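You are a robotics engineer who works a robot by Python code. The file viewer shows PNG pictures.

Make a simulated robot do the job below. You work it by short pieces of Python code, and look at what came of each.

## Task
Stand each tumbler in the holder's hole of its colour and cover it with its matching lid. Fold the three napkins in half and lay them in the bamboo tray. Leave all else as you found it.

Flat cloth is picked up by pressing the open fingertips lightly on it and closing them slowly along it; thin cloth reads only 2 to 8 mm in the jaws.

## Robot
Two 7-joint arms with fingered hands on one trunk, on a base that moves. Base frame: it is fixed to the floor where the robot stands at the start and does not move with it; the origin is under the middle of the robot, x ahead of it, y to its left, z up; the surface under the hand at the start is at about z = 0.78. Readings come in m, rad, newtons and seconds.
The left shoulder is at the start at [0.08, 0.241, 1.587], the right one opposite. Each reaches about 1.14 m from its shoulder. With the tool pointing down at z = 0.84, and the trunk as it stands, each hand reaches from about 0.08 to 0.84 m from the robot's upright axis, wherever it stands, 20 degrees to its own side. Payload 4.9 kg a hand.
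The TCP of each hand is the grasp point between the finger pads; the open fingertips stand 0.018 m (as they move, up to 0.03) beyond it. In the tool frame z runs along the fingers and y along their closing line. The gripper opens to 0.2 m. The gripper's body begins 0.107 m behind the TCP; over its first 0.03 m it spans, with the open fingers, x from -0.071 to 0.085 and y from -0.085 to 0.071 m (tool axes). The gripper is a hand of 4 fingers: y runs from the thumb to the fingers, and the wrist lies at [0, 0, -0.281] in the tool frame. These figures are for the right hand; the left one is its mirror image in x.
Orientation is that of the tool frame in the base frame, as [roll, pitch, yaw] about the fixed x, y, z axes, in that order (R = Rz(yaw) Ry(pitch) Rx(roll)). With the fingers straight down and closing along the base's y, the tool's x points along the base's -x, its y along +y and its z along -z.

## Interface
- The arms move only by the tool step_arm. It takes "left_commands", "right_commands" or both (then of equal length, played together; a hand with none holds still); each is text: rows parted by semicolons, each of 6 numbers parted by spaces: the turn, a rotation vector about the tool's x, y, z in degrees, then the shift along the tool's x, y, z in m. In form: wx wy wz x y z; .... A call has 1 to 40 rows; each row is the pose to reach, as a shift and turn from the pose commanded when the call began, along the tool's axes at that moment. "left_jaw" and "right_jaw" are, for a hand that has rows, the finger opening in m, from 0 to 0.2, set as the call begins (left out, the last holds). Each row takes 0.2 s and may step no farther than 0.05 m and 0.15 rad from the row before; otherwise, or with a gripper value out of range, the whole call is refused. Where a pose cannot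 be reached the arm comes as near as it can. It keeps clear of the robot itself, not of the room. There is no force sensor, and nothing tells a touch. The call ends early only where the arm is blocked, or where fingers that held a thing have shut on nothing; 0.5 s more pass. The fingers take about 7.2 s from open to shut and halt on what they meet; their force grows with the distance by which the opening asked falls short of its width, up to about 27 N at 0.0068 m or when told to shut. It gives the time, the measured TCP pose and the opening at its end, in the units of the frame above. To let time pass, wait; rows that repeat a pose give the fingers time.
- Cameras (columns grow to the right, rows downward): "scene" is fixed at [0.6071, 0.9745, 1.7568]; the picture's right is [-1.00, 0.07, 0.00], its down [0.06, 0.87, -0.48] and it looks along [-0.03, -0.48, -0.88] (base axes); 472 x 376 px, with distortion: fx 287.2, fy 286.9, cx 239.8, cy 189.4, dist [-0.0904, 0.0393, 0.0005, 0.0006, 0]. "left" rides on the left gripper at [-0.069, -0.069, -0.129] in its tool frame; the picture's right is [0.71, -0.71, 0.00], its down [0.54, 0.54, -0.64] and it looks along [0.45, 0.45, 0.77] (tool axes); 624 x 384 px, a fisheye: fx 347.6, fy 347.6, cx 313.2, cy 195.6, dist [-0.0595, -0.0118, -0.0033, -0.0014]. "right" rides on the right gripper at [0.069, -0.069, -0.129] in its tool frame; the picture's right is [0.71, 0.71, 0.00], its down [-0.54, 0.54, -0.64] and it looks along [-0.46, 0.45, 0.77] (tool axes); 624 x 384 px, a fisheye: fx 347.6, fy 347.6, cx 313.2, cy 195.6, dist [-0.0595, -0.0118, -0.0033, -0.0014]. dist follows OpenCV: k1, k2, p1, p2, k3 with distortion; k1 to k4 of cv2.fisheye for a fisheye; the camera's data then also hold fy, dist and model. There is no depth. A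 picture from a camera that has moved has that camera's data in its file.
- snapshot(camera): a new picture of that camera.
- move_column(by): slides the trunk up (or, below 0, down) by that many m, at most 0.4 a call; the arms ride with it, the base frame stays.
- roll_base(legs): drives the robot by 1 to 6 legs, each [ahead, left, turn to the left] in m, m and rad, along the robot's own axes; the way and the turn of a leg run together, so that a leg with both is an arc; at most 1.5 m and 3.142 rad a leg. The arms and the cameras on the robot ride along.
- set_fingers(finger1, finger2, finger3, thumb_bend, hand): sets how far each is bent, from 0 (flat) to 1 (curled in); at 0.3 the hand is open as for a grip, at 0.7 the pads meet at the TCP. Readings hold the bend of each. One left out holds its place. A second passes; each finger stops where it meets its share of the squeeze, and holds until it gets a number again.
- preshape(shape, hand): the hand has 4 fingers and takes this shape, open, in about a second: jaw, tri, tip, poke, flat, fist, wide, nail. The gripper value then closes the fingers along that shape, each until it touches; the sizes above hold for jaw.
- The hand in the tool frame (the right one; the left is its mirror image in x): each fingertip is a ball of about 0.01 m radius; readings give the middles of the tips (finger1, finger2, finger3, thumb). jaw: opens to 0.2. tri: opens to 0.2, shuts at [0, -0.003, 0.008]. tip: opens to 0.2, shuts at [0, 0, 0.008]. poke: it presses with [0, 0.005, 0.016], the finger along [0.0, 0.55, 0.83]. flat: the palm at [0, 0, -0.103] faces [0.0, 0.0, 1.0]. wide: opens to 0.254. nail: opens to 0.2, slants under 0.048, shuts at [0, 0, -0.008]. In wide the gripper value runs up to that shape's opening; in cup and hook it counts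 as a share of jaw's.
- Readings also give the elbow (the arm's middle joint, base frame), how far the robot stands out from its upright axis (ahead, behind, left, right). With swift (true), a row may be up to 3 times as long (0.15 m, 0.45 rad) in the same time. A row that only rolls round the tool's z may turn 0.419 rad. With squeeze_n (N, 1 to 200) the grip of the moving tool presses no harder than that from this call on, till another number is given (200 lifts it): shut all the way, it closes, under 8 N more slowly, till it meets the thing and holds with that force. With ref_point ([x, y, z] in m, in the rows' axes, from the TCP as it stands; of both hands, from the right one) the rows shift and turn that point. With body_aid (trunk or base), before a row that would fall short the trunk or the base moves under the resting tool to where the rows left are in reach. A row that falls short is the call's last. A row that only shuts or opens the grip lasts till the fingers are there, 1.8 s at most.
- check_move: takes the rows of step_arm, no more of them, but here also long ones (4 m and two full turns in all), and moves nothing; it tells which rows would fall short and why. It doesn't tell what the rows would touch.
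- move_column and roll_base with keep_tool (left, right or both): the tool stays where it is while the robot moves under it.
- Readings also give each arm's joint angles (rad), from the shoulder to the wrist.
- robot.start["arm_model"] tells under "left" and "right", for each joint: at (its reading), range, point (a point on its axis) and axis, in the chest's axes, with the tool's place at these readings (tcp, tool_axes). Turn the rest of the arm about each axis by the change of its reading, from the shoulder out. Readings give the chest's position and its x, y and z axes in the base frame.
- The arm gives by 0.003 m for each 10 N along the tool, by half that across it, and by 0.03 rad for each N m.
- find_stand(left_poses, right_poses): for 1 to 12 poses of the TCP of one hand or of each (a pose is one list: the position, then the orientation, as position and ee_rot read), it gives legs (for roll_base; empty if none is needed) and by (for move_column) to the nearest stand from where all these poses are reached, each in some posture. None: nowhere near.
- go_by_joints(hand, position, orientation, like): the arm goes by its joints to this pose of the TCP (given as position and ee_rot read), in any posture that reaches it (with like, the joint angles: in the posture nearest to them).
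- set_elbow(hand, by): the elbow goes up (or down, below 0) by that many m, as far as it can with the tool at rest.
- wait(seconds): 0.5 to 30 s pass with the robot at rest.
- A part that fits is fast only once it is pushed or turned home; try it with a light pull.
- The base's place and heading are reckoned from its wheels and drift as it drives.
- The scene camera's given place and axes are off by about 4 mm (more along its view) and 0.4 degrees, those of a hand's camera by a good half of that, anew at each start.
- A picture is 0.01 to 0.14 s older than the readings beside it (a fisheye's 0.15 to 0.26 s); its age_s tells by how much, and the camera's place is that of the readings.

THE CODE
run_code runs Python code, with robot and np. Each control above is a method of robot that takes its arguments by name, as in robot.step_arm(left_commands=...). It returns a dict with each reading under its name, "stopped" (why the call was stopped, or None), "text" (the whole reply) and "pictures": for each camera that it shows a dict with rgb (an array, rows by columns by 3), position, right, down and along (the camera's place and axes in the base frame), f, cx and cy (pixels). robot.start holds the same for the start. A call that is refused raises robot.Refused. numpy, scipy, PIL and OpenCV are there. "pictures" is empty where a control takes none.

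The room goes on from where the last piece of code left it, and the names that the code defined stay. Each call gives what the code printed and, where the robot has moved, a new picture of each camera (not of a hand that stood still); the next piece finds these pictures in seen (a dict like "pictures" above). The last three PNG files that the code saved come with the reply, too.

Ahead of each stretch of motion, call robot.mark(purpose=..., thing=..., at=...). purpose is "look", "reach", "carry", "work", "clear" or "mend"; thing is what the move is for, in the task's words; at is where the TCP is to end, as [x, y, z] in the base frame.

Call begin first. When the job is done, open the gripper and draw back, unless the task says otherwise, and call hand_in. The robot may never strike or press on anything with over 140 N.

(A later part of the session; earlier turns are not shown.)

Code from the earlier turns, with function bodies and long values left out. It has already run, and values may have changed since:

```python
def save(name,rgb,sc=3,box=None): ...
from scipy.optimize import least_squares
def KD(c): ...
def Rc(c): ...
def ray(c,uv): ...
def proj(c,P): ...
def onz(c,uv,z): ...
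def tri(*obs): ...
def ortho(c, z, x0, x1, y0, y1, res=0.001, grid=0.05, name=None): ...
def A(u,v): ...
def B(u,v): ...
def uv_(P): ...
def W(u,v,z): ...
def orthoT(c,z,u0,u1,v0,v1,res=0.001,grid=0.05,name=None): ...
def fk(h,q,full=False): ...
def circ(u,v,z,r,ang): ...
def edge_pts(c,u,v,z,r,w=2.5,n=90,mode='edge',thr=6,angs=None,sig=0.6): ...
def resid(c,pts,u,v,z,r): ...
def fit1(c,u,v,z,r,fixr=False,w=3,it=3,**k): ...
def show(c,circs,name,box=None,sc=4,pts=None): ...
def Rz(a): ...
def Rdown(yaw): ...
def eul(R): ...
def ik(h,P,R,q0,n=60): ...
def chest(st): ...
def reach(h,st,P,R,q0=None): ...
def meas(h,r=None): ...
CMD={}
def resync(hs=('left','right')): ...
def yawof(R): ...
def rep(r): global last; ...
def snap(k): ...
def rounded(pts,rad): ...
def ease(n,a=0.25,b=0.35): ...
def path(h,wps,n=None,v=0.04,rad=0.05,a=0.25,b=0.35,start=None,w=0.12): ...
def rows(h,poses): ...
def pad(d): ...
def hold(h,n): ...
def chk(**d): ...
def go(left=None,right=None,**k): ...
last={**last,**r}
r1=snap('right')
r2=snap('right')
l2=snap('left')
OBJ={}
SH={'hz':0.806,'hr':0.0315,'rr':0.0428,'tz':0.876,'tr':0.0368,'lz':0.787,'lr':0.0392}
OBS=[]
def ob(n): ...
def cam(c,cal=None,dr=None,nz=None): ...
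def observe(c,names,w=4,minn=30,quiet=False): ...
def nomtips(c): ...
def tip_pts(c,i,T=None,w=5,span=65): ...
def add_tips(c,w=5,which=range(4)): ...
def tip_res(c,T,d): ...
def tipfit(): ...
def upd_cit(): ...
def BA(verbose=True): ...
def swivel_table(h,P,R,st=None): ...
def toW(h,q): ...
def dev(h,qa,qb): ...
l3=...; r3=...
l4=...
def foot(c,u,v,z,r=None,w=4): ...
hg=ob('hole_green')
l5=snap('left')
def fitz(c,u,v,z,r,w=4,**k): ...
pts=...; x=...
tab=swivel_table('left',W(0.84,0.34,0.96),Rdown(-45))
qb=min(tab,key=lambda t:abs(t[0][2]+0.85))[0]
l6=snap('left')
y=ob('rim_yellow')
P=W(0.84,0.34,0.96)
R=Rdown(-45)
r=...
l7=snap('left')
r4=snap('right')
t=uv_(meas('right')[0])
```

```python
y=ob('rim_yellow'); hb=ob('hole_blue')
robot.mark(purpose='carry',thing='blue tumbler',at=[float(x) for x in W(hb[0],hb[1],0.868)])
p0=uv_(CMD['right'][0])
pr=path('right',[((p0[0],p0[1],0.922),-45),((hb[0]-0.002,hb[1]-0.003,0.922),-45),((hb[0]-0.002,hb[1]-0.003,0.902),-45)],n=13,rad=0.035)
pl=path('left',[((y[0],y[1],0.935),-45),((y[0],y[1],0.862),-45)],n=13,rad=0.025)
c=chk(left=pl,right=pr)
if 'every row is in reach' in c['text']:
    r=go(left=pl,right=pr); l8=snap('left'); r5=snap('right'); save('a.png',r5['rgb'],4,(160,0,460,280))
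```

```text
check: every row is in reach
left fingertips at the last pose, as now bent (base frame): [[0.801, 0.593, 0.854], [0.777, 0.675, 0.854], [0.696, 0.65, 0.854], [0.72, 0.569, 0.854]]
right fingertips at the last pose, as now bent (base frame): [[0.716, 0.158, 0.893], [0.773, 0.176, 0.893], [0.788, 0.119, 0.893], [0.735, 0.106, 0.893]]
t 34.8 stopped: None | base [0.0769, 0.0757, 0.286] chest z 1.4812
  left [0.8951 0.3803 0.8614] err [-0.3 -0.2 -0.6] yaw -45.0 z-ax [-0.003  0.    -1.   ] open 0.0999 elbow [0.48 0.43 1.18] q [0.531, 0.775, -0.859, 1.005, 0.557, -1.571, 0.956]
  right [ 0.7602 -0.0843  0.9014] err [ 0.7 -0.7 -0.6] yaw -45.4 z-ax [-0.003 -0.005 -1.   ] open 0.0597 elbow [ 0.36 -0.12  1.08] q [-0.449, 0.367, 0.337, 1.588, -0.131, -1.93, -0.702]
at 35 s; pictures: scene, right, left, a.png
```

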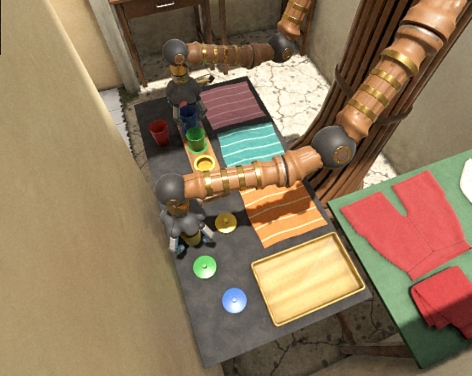

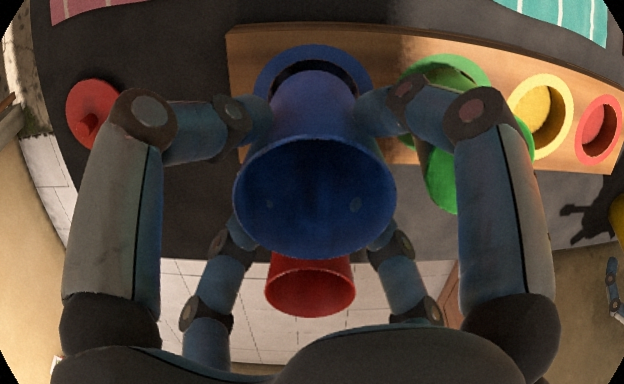

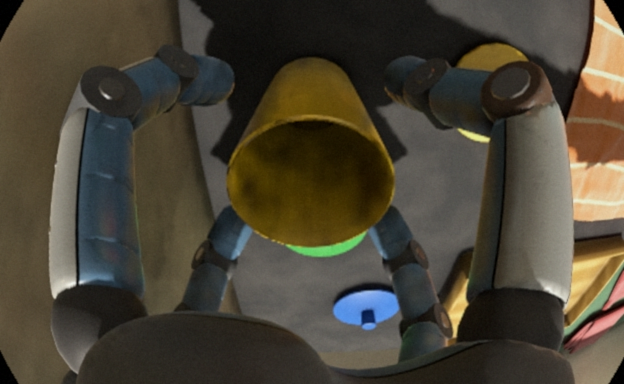

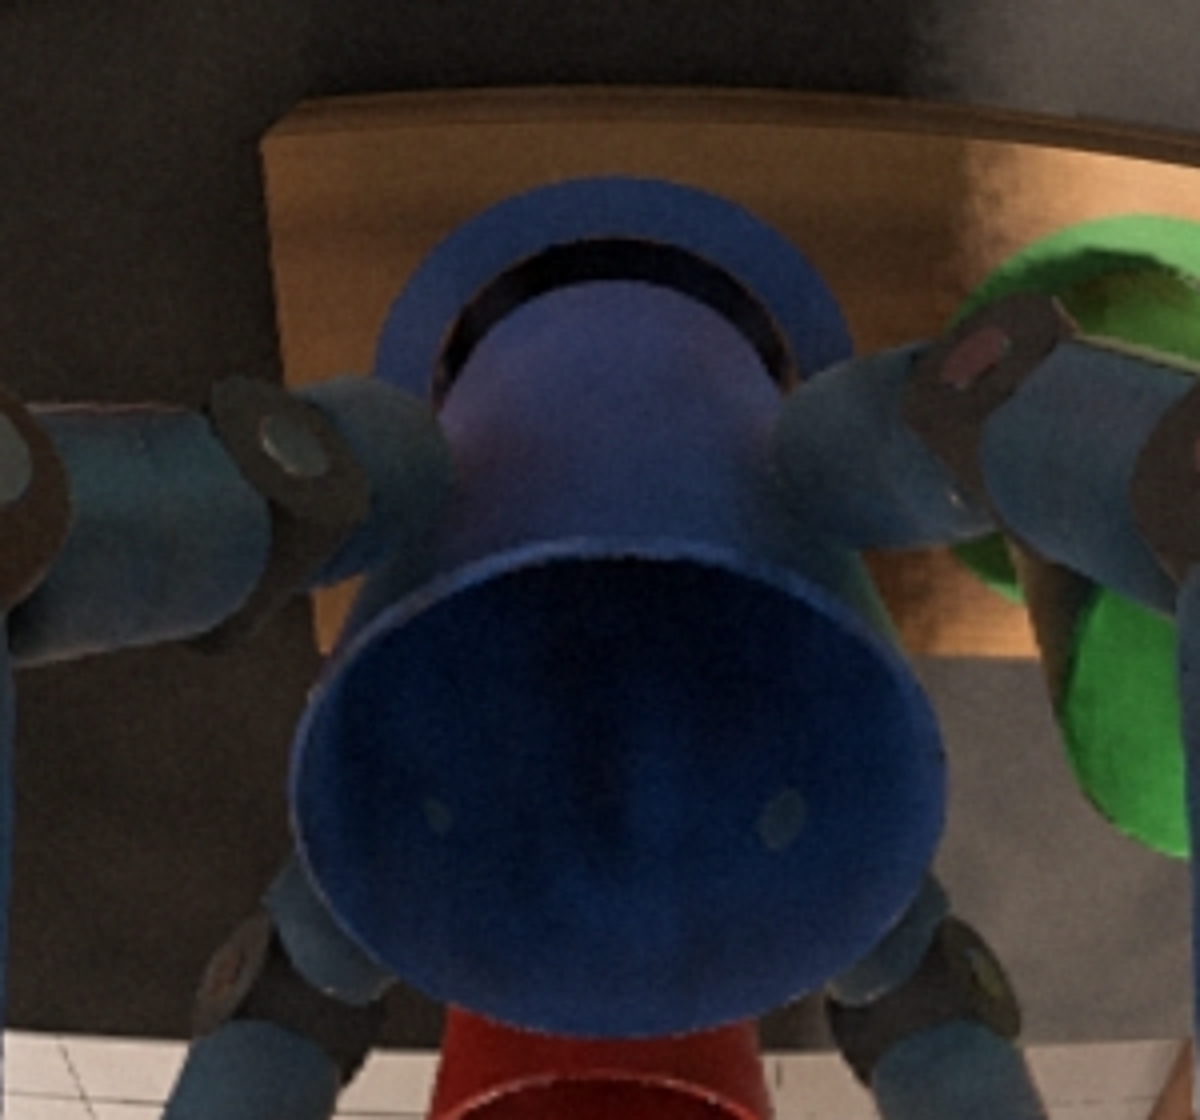

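```python
SH['ti']=0.0345
def observe_rim(c,n,w=3):
    # far side: outer edge; near side: inner edge
    cc=cam(c); o=ob(n); d=o[:2]-uv_(cc['position'])[:2]; a0=np.arctan2(d[1],d[0]); OBJ['in_'+n]=[n,None,OBJ[n][2],'ti']
    OBS[:]=[q for q in OBS if not(q[0] is c and q[1] in(n,'in_'+n))]
    u,v=o[:2]
    for it in range(3):
        ww=max(1.5,w-it)
        p1=edge_pts(cc,u,v,o[2],SH['tr'],w=ww,angs=a0+np.linspace(-1.55,1.55,46),thr=4); p2=edge_pts(cc,u,v,o[2],SH['ti'],w=ww,angs=a0+np.pi+np.linspace(-0.9,0.9,24),thr=4)
        f=lambda x:np.r_[resid(cc,p1,x[0],x[1],o[2],SH['tr']) if len(p1) else [],resid(cc,p2,x[0],x[1],o[2],SH['ti']) if len(p2) else []]*1000
        u,v=least_squares(f,[u,v],loss='cauchy',f_scale=0.4,x_scale=0.001).x
    I={**c,'right':[1,0,0],'down':[0,1,0],'along':[0,0,1]}; cnt=[]
    for nn,p,rr in((n,p1,SH['tr']),('in_'+n,p2,SH['ti'])):
        if len(p)==0: cnt.append(0); continue
        e=resid(cc,p,u,v,o[2],rr); p=p[np.abs(e)<0.0012]; cnt.append((len(p),round(float(np.median(e))*1000,2)))
        if len(p)>=10: OBS.append((c,nn,ray(I,p[::2])))
    print(c['name'],n,np.round([u,v],4),cnt); return np.array([u,v])
for c,n in((r2,'rim_blue'),(r3,'rim_blue'),(l2,'rim_green'),(l3,'rim_green'),(r1,'rim_green'),(l7,'rim_yellow'),(l8,'rim_yellow'),(l6,'top_green'),(r5,'rim_red')): observe_rim(c,n)
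OBJ['top_green'][:2]=[0.762,0.016]; SH['sz']=0.883
observe_rim(l5,'top_green'); observe_rim(l6,'top_green')
observe(r5,['ring_blue','ring_yellow','hole_yellow','ring_red','hole_red','lid_red'],w=2.5,minn=30); observe(l8,['lid_blue'],w=3); BA()
t=uv_(meas('right')[0]); print('foot',foot(r5,t[0],t[1]+0.002,0.818,0.0275),'rim',fitz(r5,t[0]+0.003,t[1]+0.002,0.917,SH['tr'])[0],'hole',ob('hole_blue'),t)
print('yellow',(ob('rim_yellow')[:2]-uv_(meas('left')[0])[:2])*1000)
```

```text
right rim_blue [ 0.8801 -0.241 ] [(39, 0.31), (24, 0.06)]
right rim_blue [ 0.8796 -0.2409] [(46, -0.1), (14, -0.56)]
left rim_green [0.8895 0.1227] [(44, -0.28), (24, -0.06)]
left rim_green [0.8895 0.122 ] [(46, -0.15), (24, -0.17)]
right rim_green [0.8886 0.1221] [(41, 0.09), (6, -2.5)]
left rim_yellow [0.8953 0.3802] [(44, 0.0), (18, 0.12)]
left rim_yellow [0.8943 0.3804] [(46, -0.06), (23, -0.21)]
left top_green [0.7619 0.0177] [(44, 0.2), (19, 0.79)]
right rim_red [ 0.8953 -0.086 ] [(46, -0.23), (23, -0.42)]
left top_green [0.762  0.0169] [(45, 0.11), (21, 0.26)]
left top_green [0.7622 0.0152] [(46, -0.07), (24, -0.21)]
right ring_blue [ 0.7639 -0.0823  0.8085  0.0426] 40 d [ 2.4 -1.7  0.   0.2] 
right ring_yellow [0.7657 0.1093 0.8085 0.0429] 73 d [ 3.  -0.3  0.   0.5] 
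right hole_yellow [0.7653 0.109  0.8085 0.0317] 71 d [ 2.6 -0.6  0.   0.6] 
right ring_red [0.7665 0.2052 0.8085 0.0427] 77 d [2.9 0.7 0.  0.2] 
right hole_red [0.7661 0.2045 0.8085 0.0313] 90 d [2.5 0.1 0.  0.2] 
right lid_red [ 0.7728 -0.2827  0.7859  0.0392] 58 d [ 2.2 -2.8  0.  -0.1] 
left lid_blue [0.8305 0.6302 0.7859 0.0394] 74 d [-1.   0.7  0.   0.1] 
cost 195.3 {'scene': [1.7, 3.3, 2.9, 3.6, 4.2, -3.9], 'left': [2.6, 1.9, 1.4, -4.8, 3.1, 0.8], 'right': [1.1, 1.2, 1.1, 1.1, 1.8, 1.8]} {0: [-1.8, 1.6, -8.2], 1: [0.0, 0.0, 0.0]}
  hole_blue [ 0.7615 -0.081 ] [0.5 0.4];  hole_green [0.7619 0.0139] [0.4 0.3];  hole_yellow [0.7626 0.1089] [0.4 0.4];  hole_red [0.7634 0.2036] [0.4 0.5];  rim_blue [ 0.8791 -0.241 ] [0.6 0.6];  rim_red [ 0.8915 -0.0845] [0.7 0.5];  rim_green [0.8891 0.1214] [0.4 0.5];  rim_yellow [0.8946 0.379 ] [0.5 0.7];  lid_blue [0.8309 0.6278] [0.7 1.1];  lid_red [ 0.7709 -0.2805] [0.7 0.8];  lid_green [0.886  0.4922] [0.6 0.9];  lid_yellow [0.7654 0.3661] [0.5 0.7];  top_green [0.7622 0.0145] [0.4 0.5];
{'hz': (0.8096, 0.7), 'hr': (0.0311, 0.1), 'rr': (0.0424, 0.1), 'tz': (0.8769, 0.6), 'tr': (0.0361, 0.1), 'lz': (0.7868, 0.8), 'lr': (0.0392, 0.1), 'tipr': (0.0105, 0.2), 'sz': (0.8843, 0.8), 'ti': (0.0337, 0.2)}
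foot (array([ 0.7622, -0.0812,  0.818 ,  0.0275]), 30) rim [ 0.7624 -0.0806  0.917   0.0361] hole [ 0.7615 -0.081   0.8096  0.0311] [ 0.7602 -0.0843  0.9014]
yellow [-0.5595 -1.2691]
at 35 s; pictures: none, as the robot has not moved
```

```python
p0=uv_(CMD['right'][0]); pl0=uv_(CMD['left'][0])
pr=path('right',[((p0[0]-0.0006,p0[1],0.868),-45)],n=7,b=0.6)
pl=[(W(pl0[0]-0.0005,pl0[1]-0.001,0.862),Rdown(-45))]*8
r=go(left=pl,right=pr,left_jaw=0.0,squeeze_n=8)
if not r['stopped'] and abs(meas('right')[0][2]-0.868)<0.004:
    robot.mark(purpose='clear',thing='blue tumbler',at=[float(x) for x in W(p0[0],p0[1],0.935)])
    pr=hold('right',4); pr=pr+path('right',[((p0[0]+0.002,p0[1]+0.002,0.935),-45)],n=4,b=0.2)
    r=go(right=pr,right_jaw=0.1,squeeze_n=8)
    r6=snap('right'); l9=snap('left'); print(last['left_fingertips'])
```

```text
t 37.5 stopped: None | base [0.0769, 0.0757, 0.286] chest z 1.4812
  left [0.8944 0.3793 0.8621] err [-0.5 -0.3  0.1] yaw -45.0 z-ax [-0.003  0.    -1.   ] open 0.062 elbow [0.48 0.43 1.18] q [0.531, 0.773, -0.859, 1.011, 0.557, -1.574, 0.96]
  right [ 0.7595 -0.0843  0.8687] err [ 0.5 -0.7  0.7] yaw -45.4 z-ax [-0.003 -0.005 -1.   ] open 0.0598 elbow [ 0.35 -0.12  1.07] q [-0.445, 0.347, 0.335, 1.532, -0.12, -1.859, -0.693]
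t 40.6 stopped: None | base [0.0769, 0.0757, 0.286] chest z 1.4806
  left [0.8949 0.3794 0.8623] err [-0.1 -0.2  0.3] yaw -45.0 z-ax [-0.003  0.    -1.   ] open 0.0621 elbow [0.48 0.43 1.18] q [0.531, 0.773, -0.859, 1.012, 0.557, -1.576, 0.96]
  right [ 0.7625 -0.0823  0.934 ] err [ 0.9 -0.7 -1. ] yaw -45.4 z-ax [-0.003 -0.005 -1.   ] open 0.0985 elbow [ 0.37 -0.11  1.08] q [-0.464, 0.396, 0.356, 1.632, -0.154, -1.998, -0.717]
[[-0.0408, 0.0002, 0.0085], [0.0003, 0.0409, 0.008], [0.0402, 0.0, 0.0082], [0.0002, -0.0396, 0.0077]]
at 41 s; pictures: scene, right, left
```

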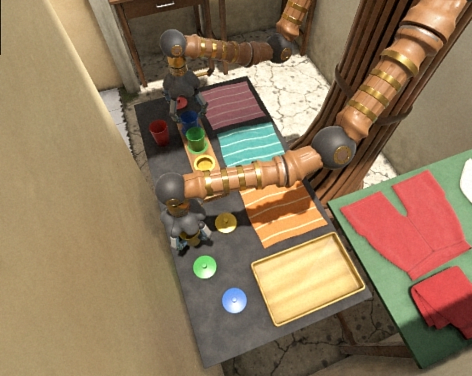

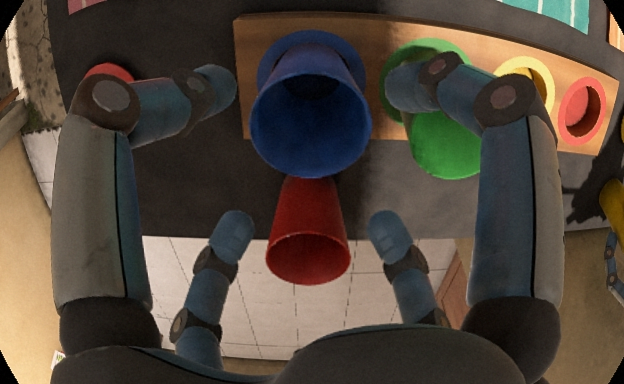

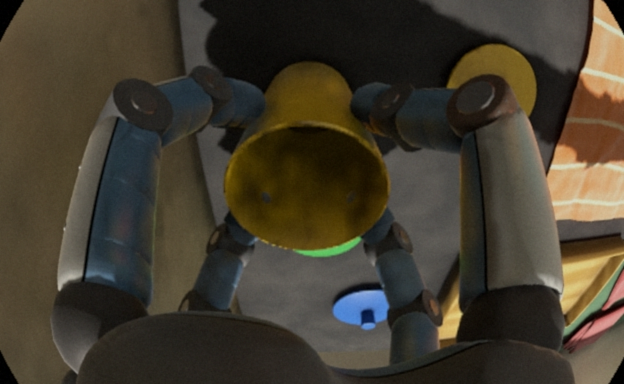

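```python
OBJ['top_blue']=[0.762,-0.081,'sz','tr']
observe_rim(r6,'top_blue'); observe_rim(r6,'rim_red'); observe(r6,['ring_red','hole_red'],w=2.5); BA(False)
rr=ob('rim_red'); print(rr,ob('top_blue'))
tab=swivel_table('right',W(rr[0],rr[1],0.94),Rdown(-45))
for q,el in tab: print(np.round(q,2),np.round(el,2))
qb=min(tab,key=lambda t:abs(t[0][2]+0.8))[0]
dev('right',last['right_joint angles'],qb)
```

```text
right top_blue [ 0.7641 -0.0825] [(46, 0.23), (22, 0.6)]
right rim_red [ 0.8922 -0.086 ] [(46, -0.3), (24, -0.51)]
right ring_red [0.7647 0.203  0.8096 0.0424] 90 d [ 1.3 -0.5  0.  -0. ] 
right hole_red [0.7644 0.2024 0.8096 0.031 ] 90 d [ 1.  -1.2  0.  -0.1] 
[ 0.8918 -0.0848  0.877   0.0361] [ 0.7627 -0.0817  0.8852  0.0361]
[ 0.36  1.44 -2.03  1.13  1.65 -1.1  -0.01] [ 0.6  -0.32  1.4 ]
[ 0.41  1.29 -1.76  1.13  1.38 -1.28 -0.02] [ 0.58 -0.33  1.35]
[ 0.42  1.11 -1.48  1.13  1.12 -1.46 -0.08] [ 0.56 -0.32  1.29]
[ 0.37  0.95 -1.18  1.13  0.85 -1.6  -0.17] [ 0.54 -0.3   1.23]
[ 0.27  0.82 -0.86  1.13  0.6  -1.71 -0.3 ] [ 0.52 -0.26  1.2 ]
[ 0.12  0.74 -0.53  1.13  0.36 -1.78 -0.43] [ 0.5  -0.22  1.17]
[-0.05  0.69 -0.19  1.13  0.13 -1.81 -0.56] [ 0.49 -0.17  1.16]
[-0.24  0.69  0.15  1.13 -0.1  -1.81 -0.69] [ 0.48 -0.13  1.16]
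[-0.43  0.73  0.51  1.13 -0.34 -1.78 -0.84] [ 0.48 -0.08  1.17]
[-0.6   0.84  0.9   1.13 -0.63 -1.7  -0.99] [ 0.48 -0.03  1.2 ]
[-0.71  1.01  1.3   1.13 -0.96 -1.55 -1.14] [0.49 0.03 1.25]
[-0.73  1.26  1.73  1.13 -1.35 -1.3  -1.25] [0.52 0.06 1.34]
[-0.62  1.52  2.18  1.13 -1.81 -1.   -1.25] [0.56 0.04 1.43]
   [ 0.759 -0.085  0.937] [ 0. -0. -1.] wrist [ 0.758 -0.083  1.217] elbow [ 0.37 -0.11  1.08]
   [ 0.8   -0.039  0.957] [ 0.05  0.05 -1.  ] wrist [ 0.786 -0.054  1.237] elbow [ 0.4  -0.12  1.1 ]
   [ 0.833 -0.009  0.974] [ 0.08  0.09 -0.99] wrist [ 0.811 -0.034  1.252] elbow [ 0.43 -0.14  1.12]
   [0.858 0.004 0.981] [ 0.08  0.1  -0.99] wrist [ 0.834 -0.024  1.26 ] elbow [ 0.46 -0.16  1.14]
   [ 0.876 -0.003  0.978] [ 0.07  0.09 -0.99] wrist [ 0.855 -0.028  1.257] elbow [ 0.48 -0.19  1.16]
   [ 0.887 -0.032  0.963] [ 0.05  0.05 -1.  ] wrist [ 0.875 -0.047  1.243] elbow [ 0.5  -0.22  1.18]
   [ 0.892 -0.085  0.94 ] [ 0.  0. -1.] wrist [ 0.892 -0.085  1.221] elbow [ 0.52 -0.26  1.2 ]
at 41 s; pictures: none, as the robot has not moved
```

```python
robot.mark(purpose='reach',thing='red tumbler',at=[float(x) for x in W(rr[0],rr[1],0.862)])
P=W(rr[0],rr[1],0.94); R=Rdown(-45)
r=robot.go_by_joints(hand='right',position=[float(x) for x in P],orientation=[float(x) for x in eul(R)],like=[float(x) for x in qb]); CMD['right']=(P,R); rep(r)
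r7=snap('right'); observe_rim(r7,'rim_red'); BA(False); rr=ob('rim_red'); hy=ob('hole_yellow'); print(rr,hy)
pr=path('right',[((rr[0],rr[1],0.92),-45),((rr[0],rr[1],0.862),-45)],n=7,rad=0.01)
p0=uv_(CMD['left'][0])
pl=path('left',[((p0[0],p0[1],0.925),-45),((hy[0]+0.01,0.2,0.925),-45),((hy[0],hy[1]-0.001,0.922),-45),((hy[0],hy[1]-0.001,0.902),-45)],n=16,rad=[0.04,0.08,0.02])
c=chk(left=pl,right=pr)
```

```text
t 43.9 stopped: None | base [0.0769, 0.0757, 0.286] chest z 1.4806
  left [0.8949 0.379  0.8624] err [-0.  -0.5  0.4] yaw -45.0 z-ax [-0.003  0.    -1.   ] open 0.0623 elbow [0.48 0.43 1.18] q [0.534, 0.771, -0.86, 1.018, 0.555, -1.578, 0.96]
  right [ 0.8921 -0.0851  0.9397] err [ 0.2 -0.3 -0.3] yaw -44.8 z-ax [-0.003  0.    -1.   ] open 0.0985 elbow [ 0.51 -0.26  1.19] q [0.271, 0.805, -0.833, 1.159, 0.571, -1.735, -0.309]
right rim_red [ 0.8922 -0.0881] [(44, 0.06), (24, -0.12)]
[ 0.8921 -0.0852  0.877   0.0361] [0.7629 0.1086 0.8098 0.0311]
check: every row is in reach
left fingertips at the last pose, as now bent (base frame): [[0.736, 0.303, 0.894], [0.719, 0.358, 0.894], [0.665, 0.341, 0.894], [0.681, 0.287, 0.894]]
right fingertips at the last pose, as now bent (base frame): [[0.826, 0.203, 0.854], [0.907, 0.228, 0.854], [0.932, 0.146, 0.854], [0.851, 0.123, 0.853]]
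at 44 s; pictures: scene, right
```

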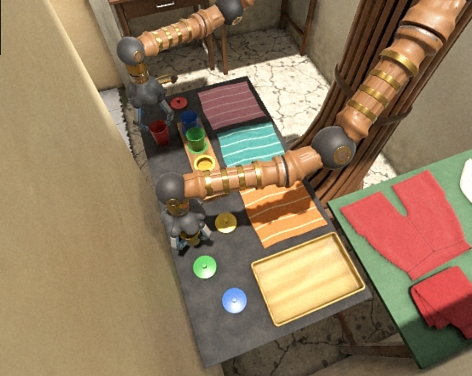

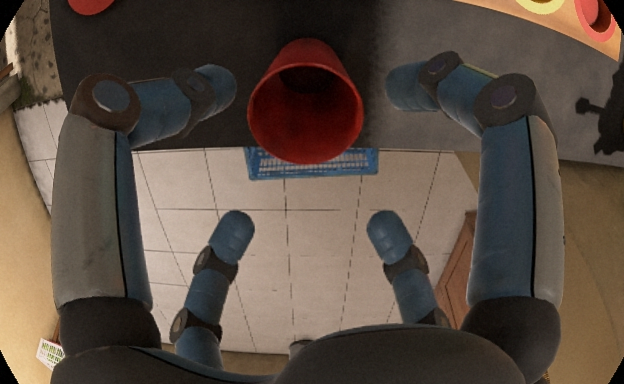

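```python
robot.mark(purpose='carry',thing='yellow tumbler',at=[float(x) for x in W(hy[0],hy[1],0.869)])
pr=path('right',[((rr[0],-0.0868,0.92),-45),((rr[0],-0.0868,0.862),-45)],n=8,rad=0.01)
r=go(left=pl,right=pr); l10=snap('left'); r8=snap('right')
observe_rim(r8,'rim_red'); observe(l10,['ring_yellow','ring_red','hole_red','lid_yellow'],w=2.5,minn=25); BA(False)
t=uv_(meas('left')[0]); print('foot',foot(l10,t[0],t[1]+0.001,0.818,0.0275),'rim',fitz(l10,t[0],t[1]+0.002,0.917,SH['tr'])[0],'hole',ob('hole_yellow'),t)
print('red',(ob('rim_red')[:2]-uv_(meas('right')[0])[:2])*1000)
save('a.png',l10['rgb'],4,(160,0,460,280))
```

```text
t 48.1 stopped: None | base [0.0769, 0.0757, 0.286] chest z 1.4809
  left [0.763  0.107  0.9019] err [ 0.1 -0.6 -0.1] yaw -45.0 z-ax [-0.003  0.    -1.   ] open 0.0622 elbow [0.43 0.34 1.11] q [0.356, 0.546, -0.956, 1.536, 0.454, -1.84, 1.449]
  right [ 0.8917 -0.087   0.8622] err [-0.4 -0.2  0.2] yaw -44.8 z-ax [-0.001  0.002 -1.   ] open 0.0985 elbow [ 0.5  -0.24  1.18] q [0.23, 0.773, -0.834, 0.998, 0.543, -1.574, -0.356]
right rim_red [ 0.8927 -0.0849] [(46, 0.19), (18, 0.5)]
left ring_yellow [0.7625 0.1094 0.8098 0.0428] 36 d [-0.4  0.8  0.   0.4] 
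left ring_red [0.7923 0.201  0.8098 0.0115] 7 d [ 28.6  -2.2   0.  -30.9] REJECT
left hole_red [0.7641 0.1953 0.8098 0.0336] 9 d [ 0.3 -8.   0.   2.5] REJECT
left lid_yellow [0.7653 0.3659 0.787  0.0393] 82 d [-0.4  0.1  0.   0. ] 
foot (array([0.7643, 0.1085, 0.818 , 0.0275]), 30) rim [0.7641 0.1088 0.9175 0.0361] hole [0.7628 0.1086 0.8099 0.0311] [0.763  0.107  0.9019]
red [0.137  1.9029]
at 48 s; pictures: scene, right, left, a.png
```

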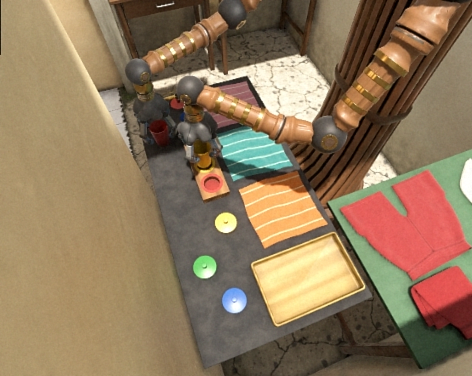

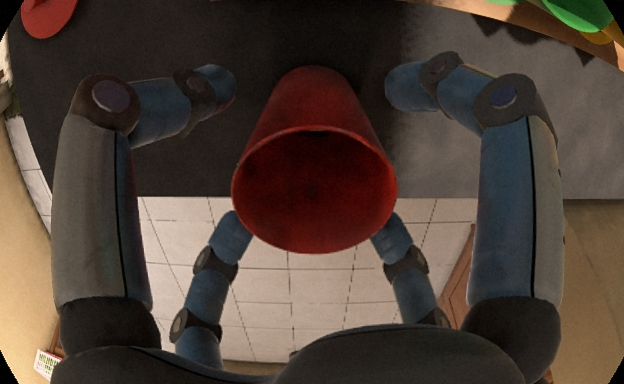

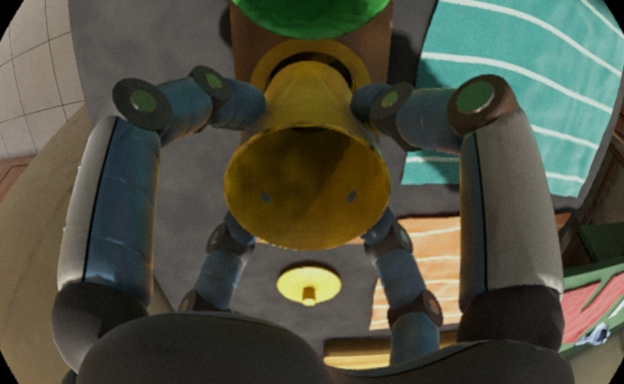

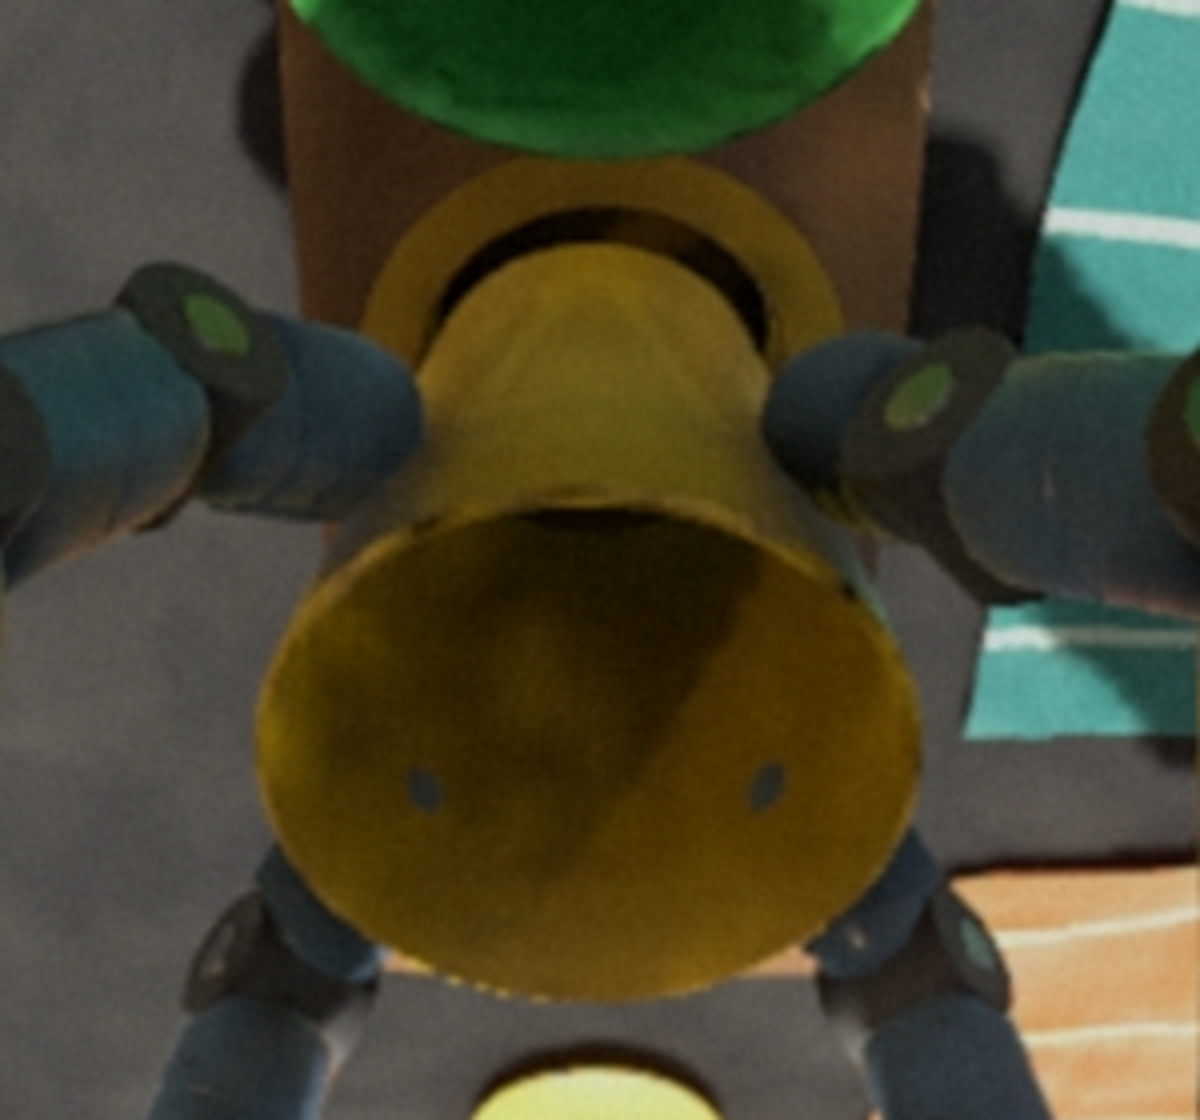

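```python
p0=uv_(CMD['left'][0]); pr0=uv_(CMD['right'][0])
pl=path('left',[((p0[0]-0.0013,p0[1]+0.0003,0.895),-45),((p0[0]-0.0013,p0[1]+0.0003,0.868),-45)],n=7,b=0.6,rad=0.004)
pr=[(W(pr0[0]+0.0004,pr0[1]+0.0018,0.862),Rdown(-45))]*8
r=go(left=pl,right=pr,right_jaw=0.0,squeeze_n=8)
if not r['stopped'] and abs(meas('left')[0][2]-0.868)<0.004:
    robot.mark(purpose='clear',thing='yellow tumbler',at=[float(x) for x in W(p0[0],p0[1],0.935)])
    pl=hold('left',4)+path('left',[((p0[0],p0[1]+0.001,0.935),-45)],n=4,b=0.2)
    r=go(left=pl,left_jaw=0.1,squeeze_n=8)
    l11=snap('left'); r9=snap('right'); print(last['right_fingertips'])
    OBJ['top_yellow']=[0.763,0.109,'sz','tr']; observe_rim(l11,'top_yellow')
    t=uv_(meas('right')[0]); print('red in hand',fitz(r9,t[0],t[1]+0.002,0.877,SH['tr'])[0],t)
```

```text
t 50.1 stopped: None | base [0.0769, 0.0757, 0.286] chest z 1.4809
  left [0.7618 0.1078 0.8691] err [ 0.2 -0.   1.1] yaw -45.0 z-ax [-0.003  0.    -1.   ] open 0.0633 elbow [0.42 0.34 1.1 ] q [0.354, 0.52, -0.962, 1.482, 0.429, -1.777, 1.426]
  right [ 0.8926 -0.0849  0.8618] err [ 0.1  0.1 -0.2] yaw -44.8 z-ax [-0.002  0.002 -1.   ] open 0.0592 elbow [ 0.5  -0.24  1.18] q [0.225, 0.775, -0.833, 0.99, 0.545, -1.569, -0.354]
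t 53.2 stopped: None | base [0.0769, 0.0757, 0.286] chest z 1.4813
  left [0.7627 0.109  0.9352] err [-0.2  0.5  0.2] yaw -45.0 z-ax [-0.002  0.001 -1.   ] open 0.1003 elbow [0.43 0.35 1.12] q [0.358, 0.567, -0.944, 1.59, 0.476, -1.906, 1.466]
  right [ 0.8927 -0.0849  0.862 ] err [0.2 0.1 0. ] yaw -44.8 z-ax [-0.001  0.002 -1.   ] open 0.0591 elbow [ 0.5  -0.24  1.18] q [0.225, 0.775, -0.833, 0.99, 0.545, -1.569, -0.354]
[[0.0406, 0.0005, 0.0077], [0.0001, 0.0443, 0.0082], [-0.0395, 0.0006, 0.0083], [0.0003, -0.0373, 0.0078]]
left top_yellow [0.7619 0.109 ] [(45, -0.06), (22, 0.17)]
red in hand [ 0.8961 -0.0815  0.8777  0.0361] [ 0.8927 -0.0849  0.862 ]
at 53 s; pictures: scene, right, left
```

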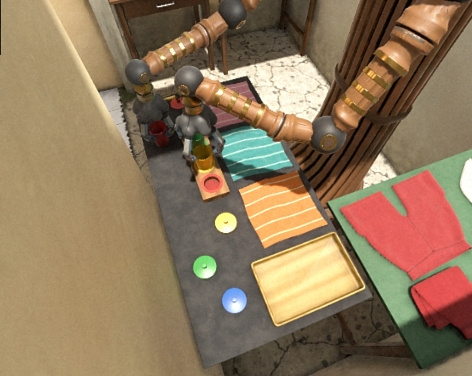

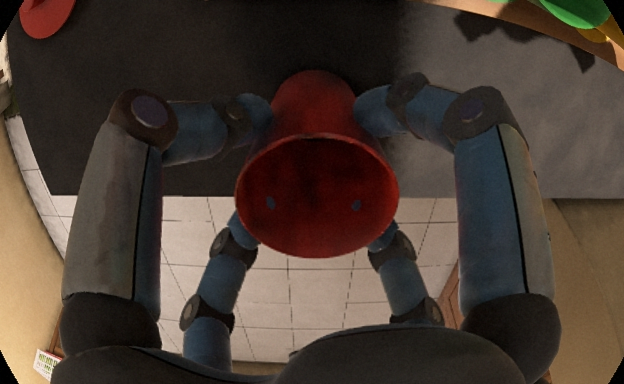

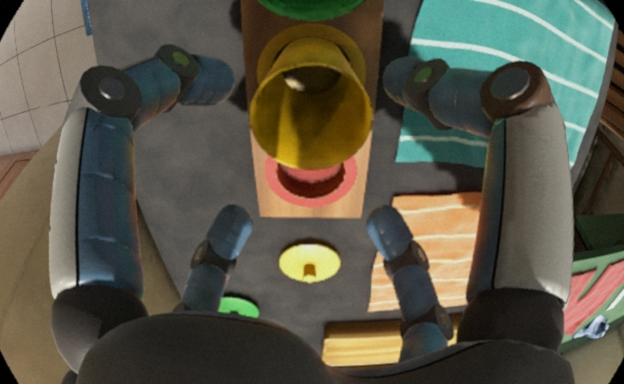

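```python
hr=ob('hole_red'); lg=ob('lid_green')
robot.mark(purpose='carry',thing='red tumbler',at=[float(x) for x in W(hr[0],hr[1],0.869)])
p0=uv_(CMD['right'][0]); tu,tv=hr[0]-0.0028,hr[1]-0.0032
pr=hold('right',2)+path('right',[((p0[0],p0[1],0.925),-45),((0.865,0.19,0.925),-45),((tu,tv,0.922),-45),((tu,tv,0.902),-45)],n=18,rad=[0.04,0.07,0.02])
pl=path('left',[((0.87,0.44,0.935),-45),((lg[0],lg[1],0.90),-45),((lg[0],lg[1],0.85),-45)],n=16,rad=[0.06,0.03])
pp=pad({'l':pl,'r':pr}); print('min hand distance',min(np.linalg.norm((a[0]-b[0])[:2]) for a,b in zip(pp['l'],pp['r'])))
c=chk(left=pl,right=pr)
if 'every row is in reach' in c['text']:
    r=go(left=pl,right=pr,left_jaw=0.036,squeeze_n=8); l12=snap('left'); r10=snap('right'); save('a.png',r10['rgb'],4,(160,0,460,280)); save('b.png',l12['rgb'],4,(160,0,460,280))
```

```text
min hand distance 0.23572615007881145
check: every row is in reach
left fingertips at the last pose, as now bent (base frame): [[0.759, 0.698, 0.842], [0.736, 0.778, 0.842], [0.655, 0.754, 0.842], [0.679, 0.674, 0.842]]
right fingertips at the last pose, as now bent (base frame): [[0.635, 0.43, 0.894], [0.692, 0.449, 0.894], [0.706, 0.392, 0.894], [0.654, 0.378, 0.894]]
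t 58.2 stopped: None | base [0.0769, 0.0757, 0.286] chest z 1.4812
  left [0.886  0.4923 0.8502] err [-0.1  0.5  0.2] yaw -45.0 z-ax [-0.003  0.    -1.   ] open 0.0365 elbow [0.47 0.46 1.19] q [0.635, 0.801, -0.829, 0.906, 0.559, -1.52, 0.778]
  right [0.7611 0.2001 0.9027] err [0.3 0.1 0.7] yaw -44.8 z-ax [-0.003  0.    -1.   ] open 0.0589 elbow [ 0.49 -0.12  1.17] q [-0.145, 0.738, -0.852, 1.182, 0.536, -1.696, 0.127]
at 58 s; pictures: scene, right, left, a.png, b.png
```

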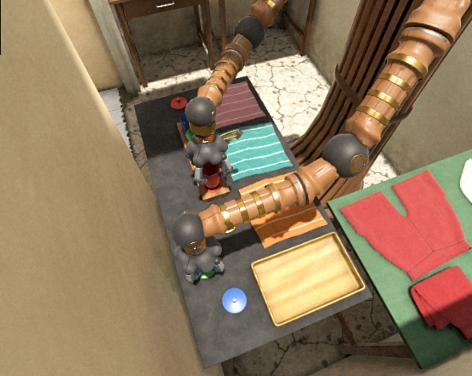

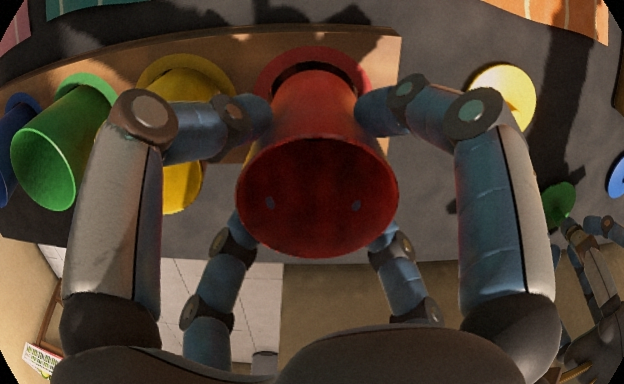

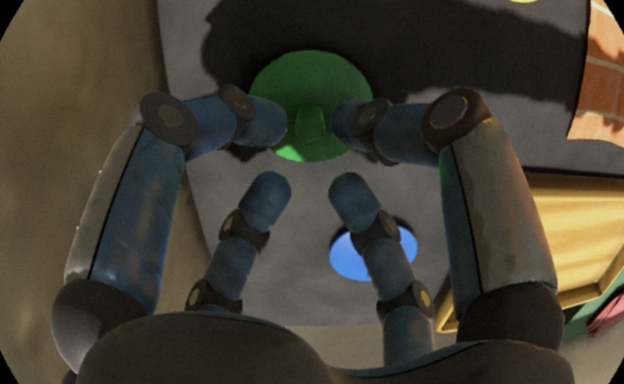

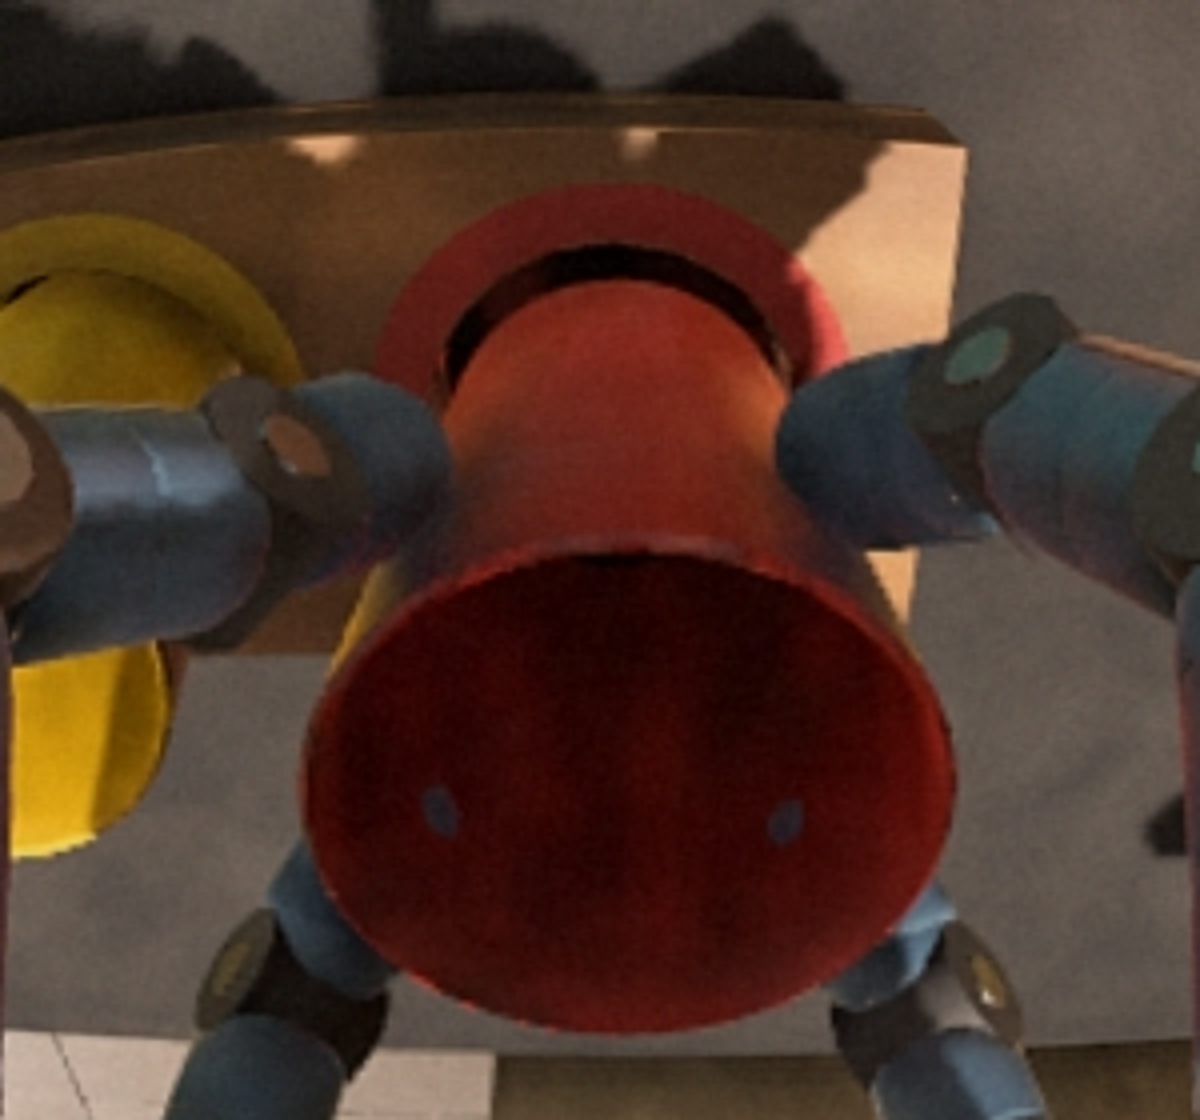

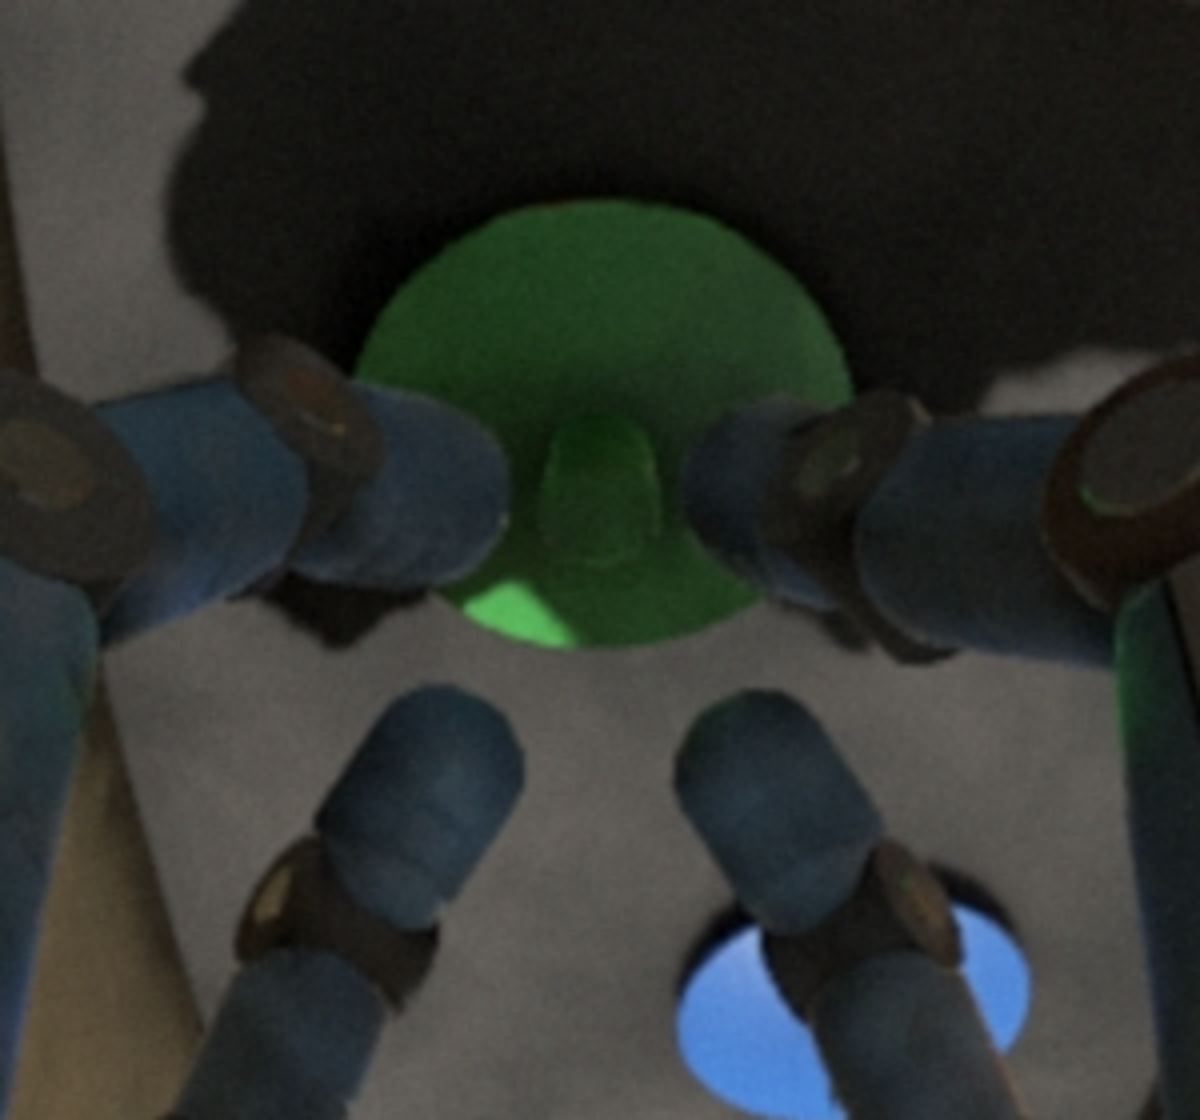

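```python
observe(l12,['lid_green','lid_blue'],w=2.5,minn=25); observe(l11,['lid_yellow'],w=2.5); observe(r10,['ring_red','lid_yellow'],w=2.5,minn=25); add_tips(l12,3); BA()
t=uv_(meas('right')[0]); print('foot',foot(r10,t[0],t[1]+0.003,0.819,0.0275),'rim',fitz(r10,t[0]+0.003,t[1]+0.003,0.918,SH['tr'])[0],'hole',ob('hole_red'),t)
def lidshow(c,n,name,zs=(0.79,0.804),r=0.008):
    o=ob(n); cc=cam(c); p=proj(cc,W(*o[:3])); d=np.linalg.norm(W(*o[:3])-cc['position']); s=int(0.05/d*347); box=(int(p[0]-s),int(p[1]-s*0.8),int(p[0]+s),int(p[1]+s*0.8))
    c2={**cc,'rgb':np.clip((cc['rgb']/255.)**0.7*255,0,255).astype(np.uint8)}
    show(c2,[o]+[(o[0],o[1],z,r) for z in zs],name,box,450/s)
lidshow(l12,'lid_green','a.png'); lidshow(l10,'lid_yellow','b.png'); lidshow(l8,'lid_blue','c.png')
```

```text
left lid_green [0.8855 0.4922 0.7871 0.0391] 68 d [-0.7  0.5  0.  -0.1] 
left lid_blue [0.8304 0.6288 0.7871 0.0391] 62 d [-0.7  1.5  0.  -0.2] 
left lid_yellow [0.7645 0.3654 0.7871 0.0393] 88 d [-1.2 -0.3  0.   0.1] 
right ring_red [0.7661 0.2019 0.8099 0.0427] 40 d [ 2.4 -1.3  0.   0.3] 
right lid_yellow [0.7682 0.365  0.7871 0.0394] 54 d [ 2.6 -0.7  0.   0.1] 
cost 244.5 {'scene': [1.9, 2.7, 2.3, 3.5, 4.3, -3.9], 'left': [2.6, 2.0, 0.8, -5.3, 2.9, 0.5], 'right': [1.0, 1.3, 0.6, 0.8, 2.7, 1.4]} {0: [-1.3, 0.9, -7.9], 1: [0.0, 0.0, 0.0]}
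  hole_blue [ 0.7618 -0.0815] [0.4 0.3];  hole_green [0.7622 0.0135] [0.3 0.3];  hole_yellow [0.7628 0.1084] [0.3 0.3];  hole_red [0.7636 0.203 ] [0.3 0.4];  rim_blue [ 0.8788 -0.241 ] [0.6 0.6];  rim_red [ 0.8918 -0.0851] [0.5 0.3];  rim_green [0.8892 0.121 ] [0.3 0.4];  rim_yellow [0.8946 0.3786] [0.4 0.5];  lid_blue [0.8309 0.6276] [0.6 0.9];  lid_red [ 0.7712 -0.2808] [0.6 0.6];  lid_green [0.886  0.4916] [0.5 0.6];  lid_yellow [0.7656 0.3656] [0.4 0.5];  top_green [0.7624 0.0138] [0.3 0.4];  top_blue [ 0.7628 -0.0819] [0.5 0.4];  top_yellow [0.7626 0.1091] [0.5 0.6];
{'hz': (0.8105, 0.5), 'hr': (0.0311, 0.1), 'rr': (0.0423, 0.1), 'tz': (0.8777, 0.5), 'tr': (0.036, 0.1), 'lz': (0.7876, 0.6), 'lr': (0.0392, 0.1), 'tipr': (0.0103, 0.1), 'sz': (0.8858, 0.7), 'ti': (0.0337, 0.1)}
foot (array([0.763 , 0.204 , 0.819 , 0.0275]), 30) rim [0.7629 0.2044 0.918  0.036 ] hole [0.7636 0.203  0.8105 0.0311] [0.7611 0.2001 0.9027]
at 58 s; pictures: a.png, b.png, c.png
```

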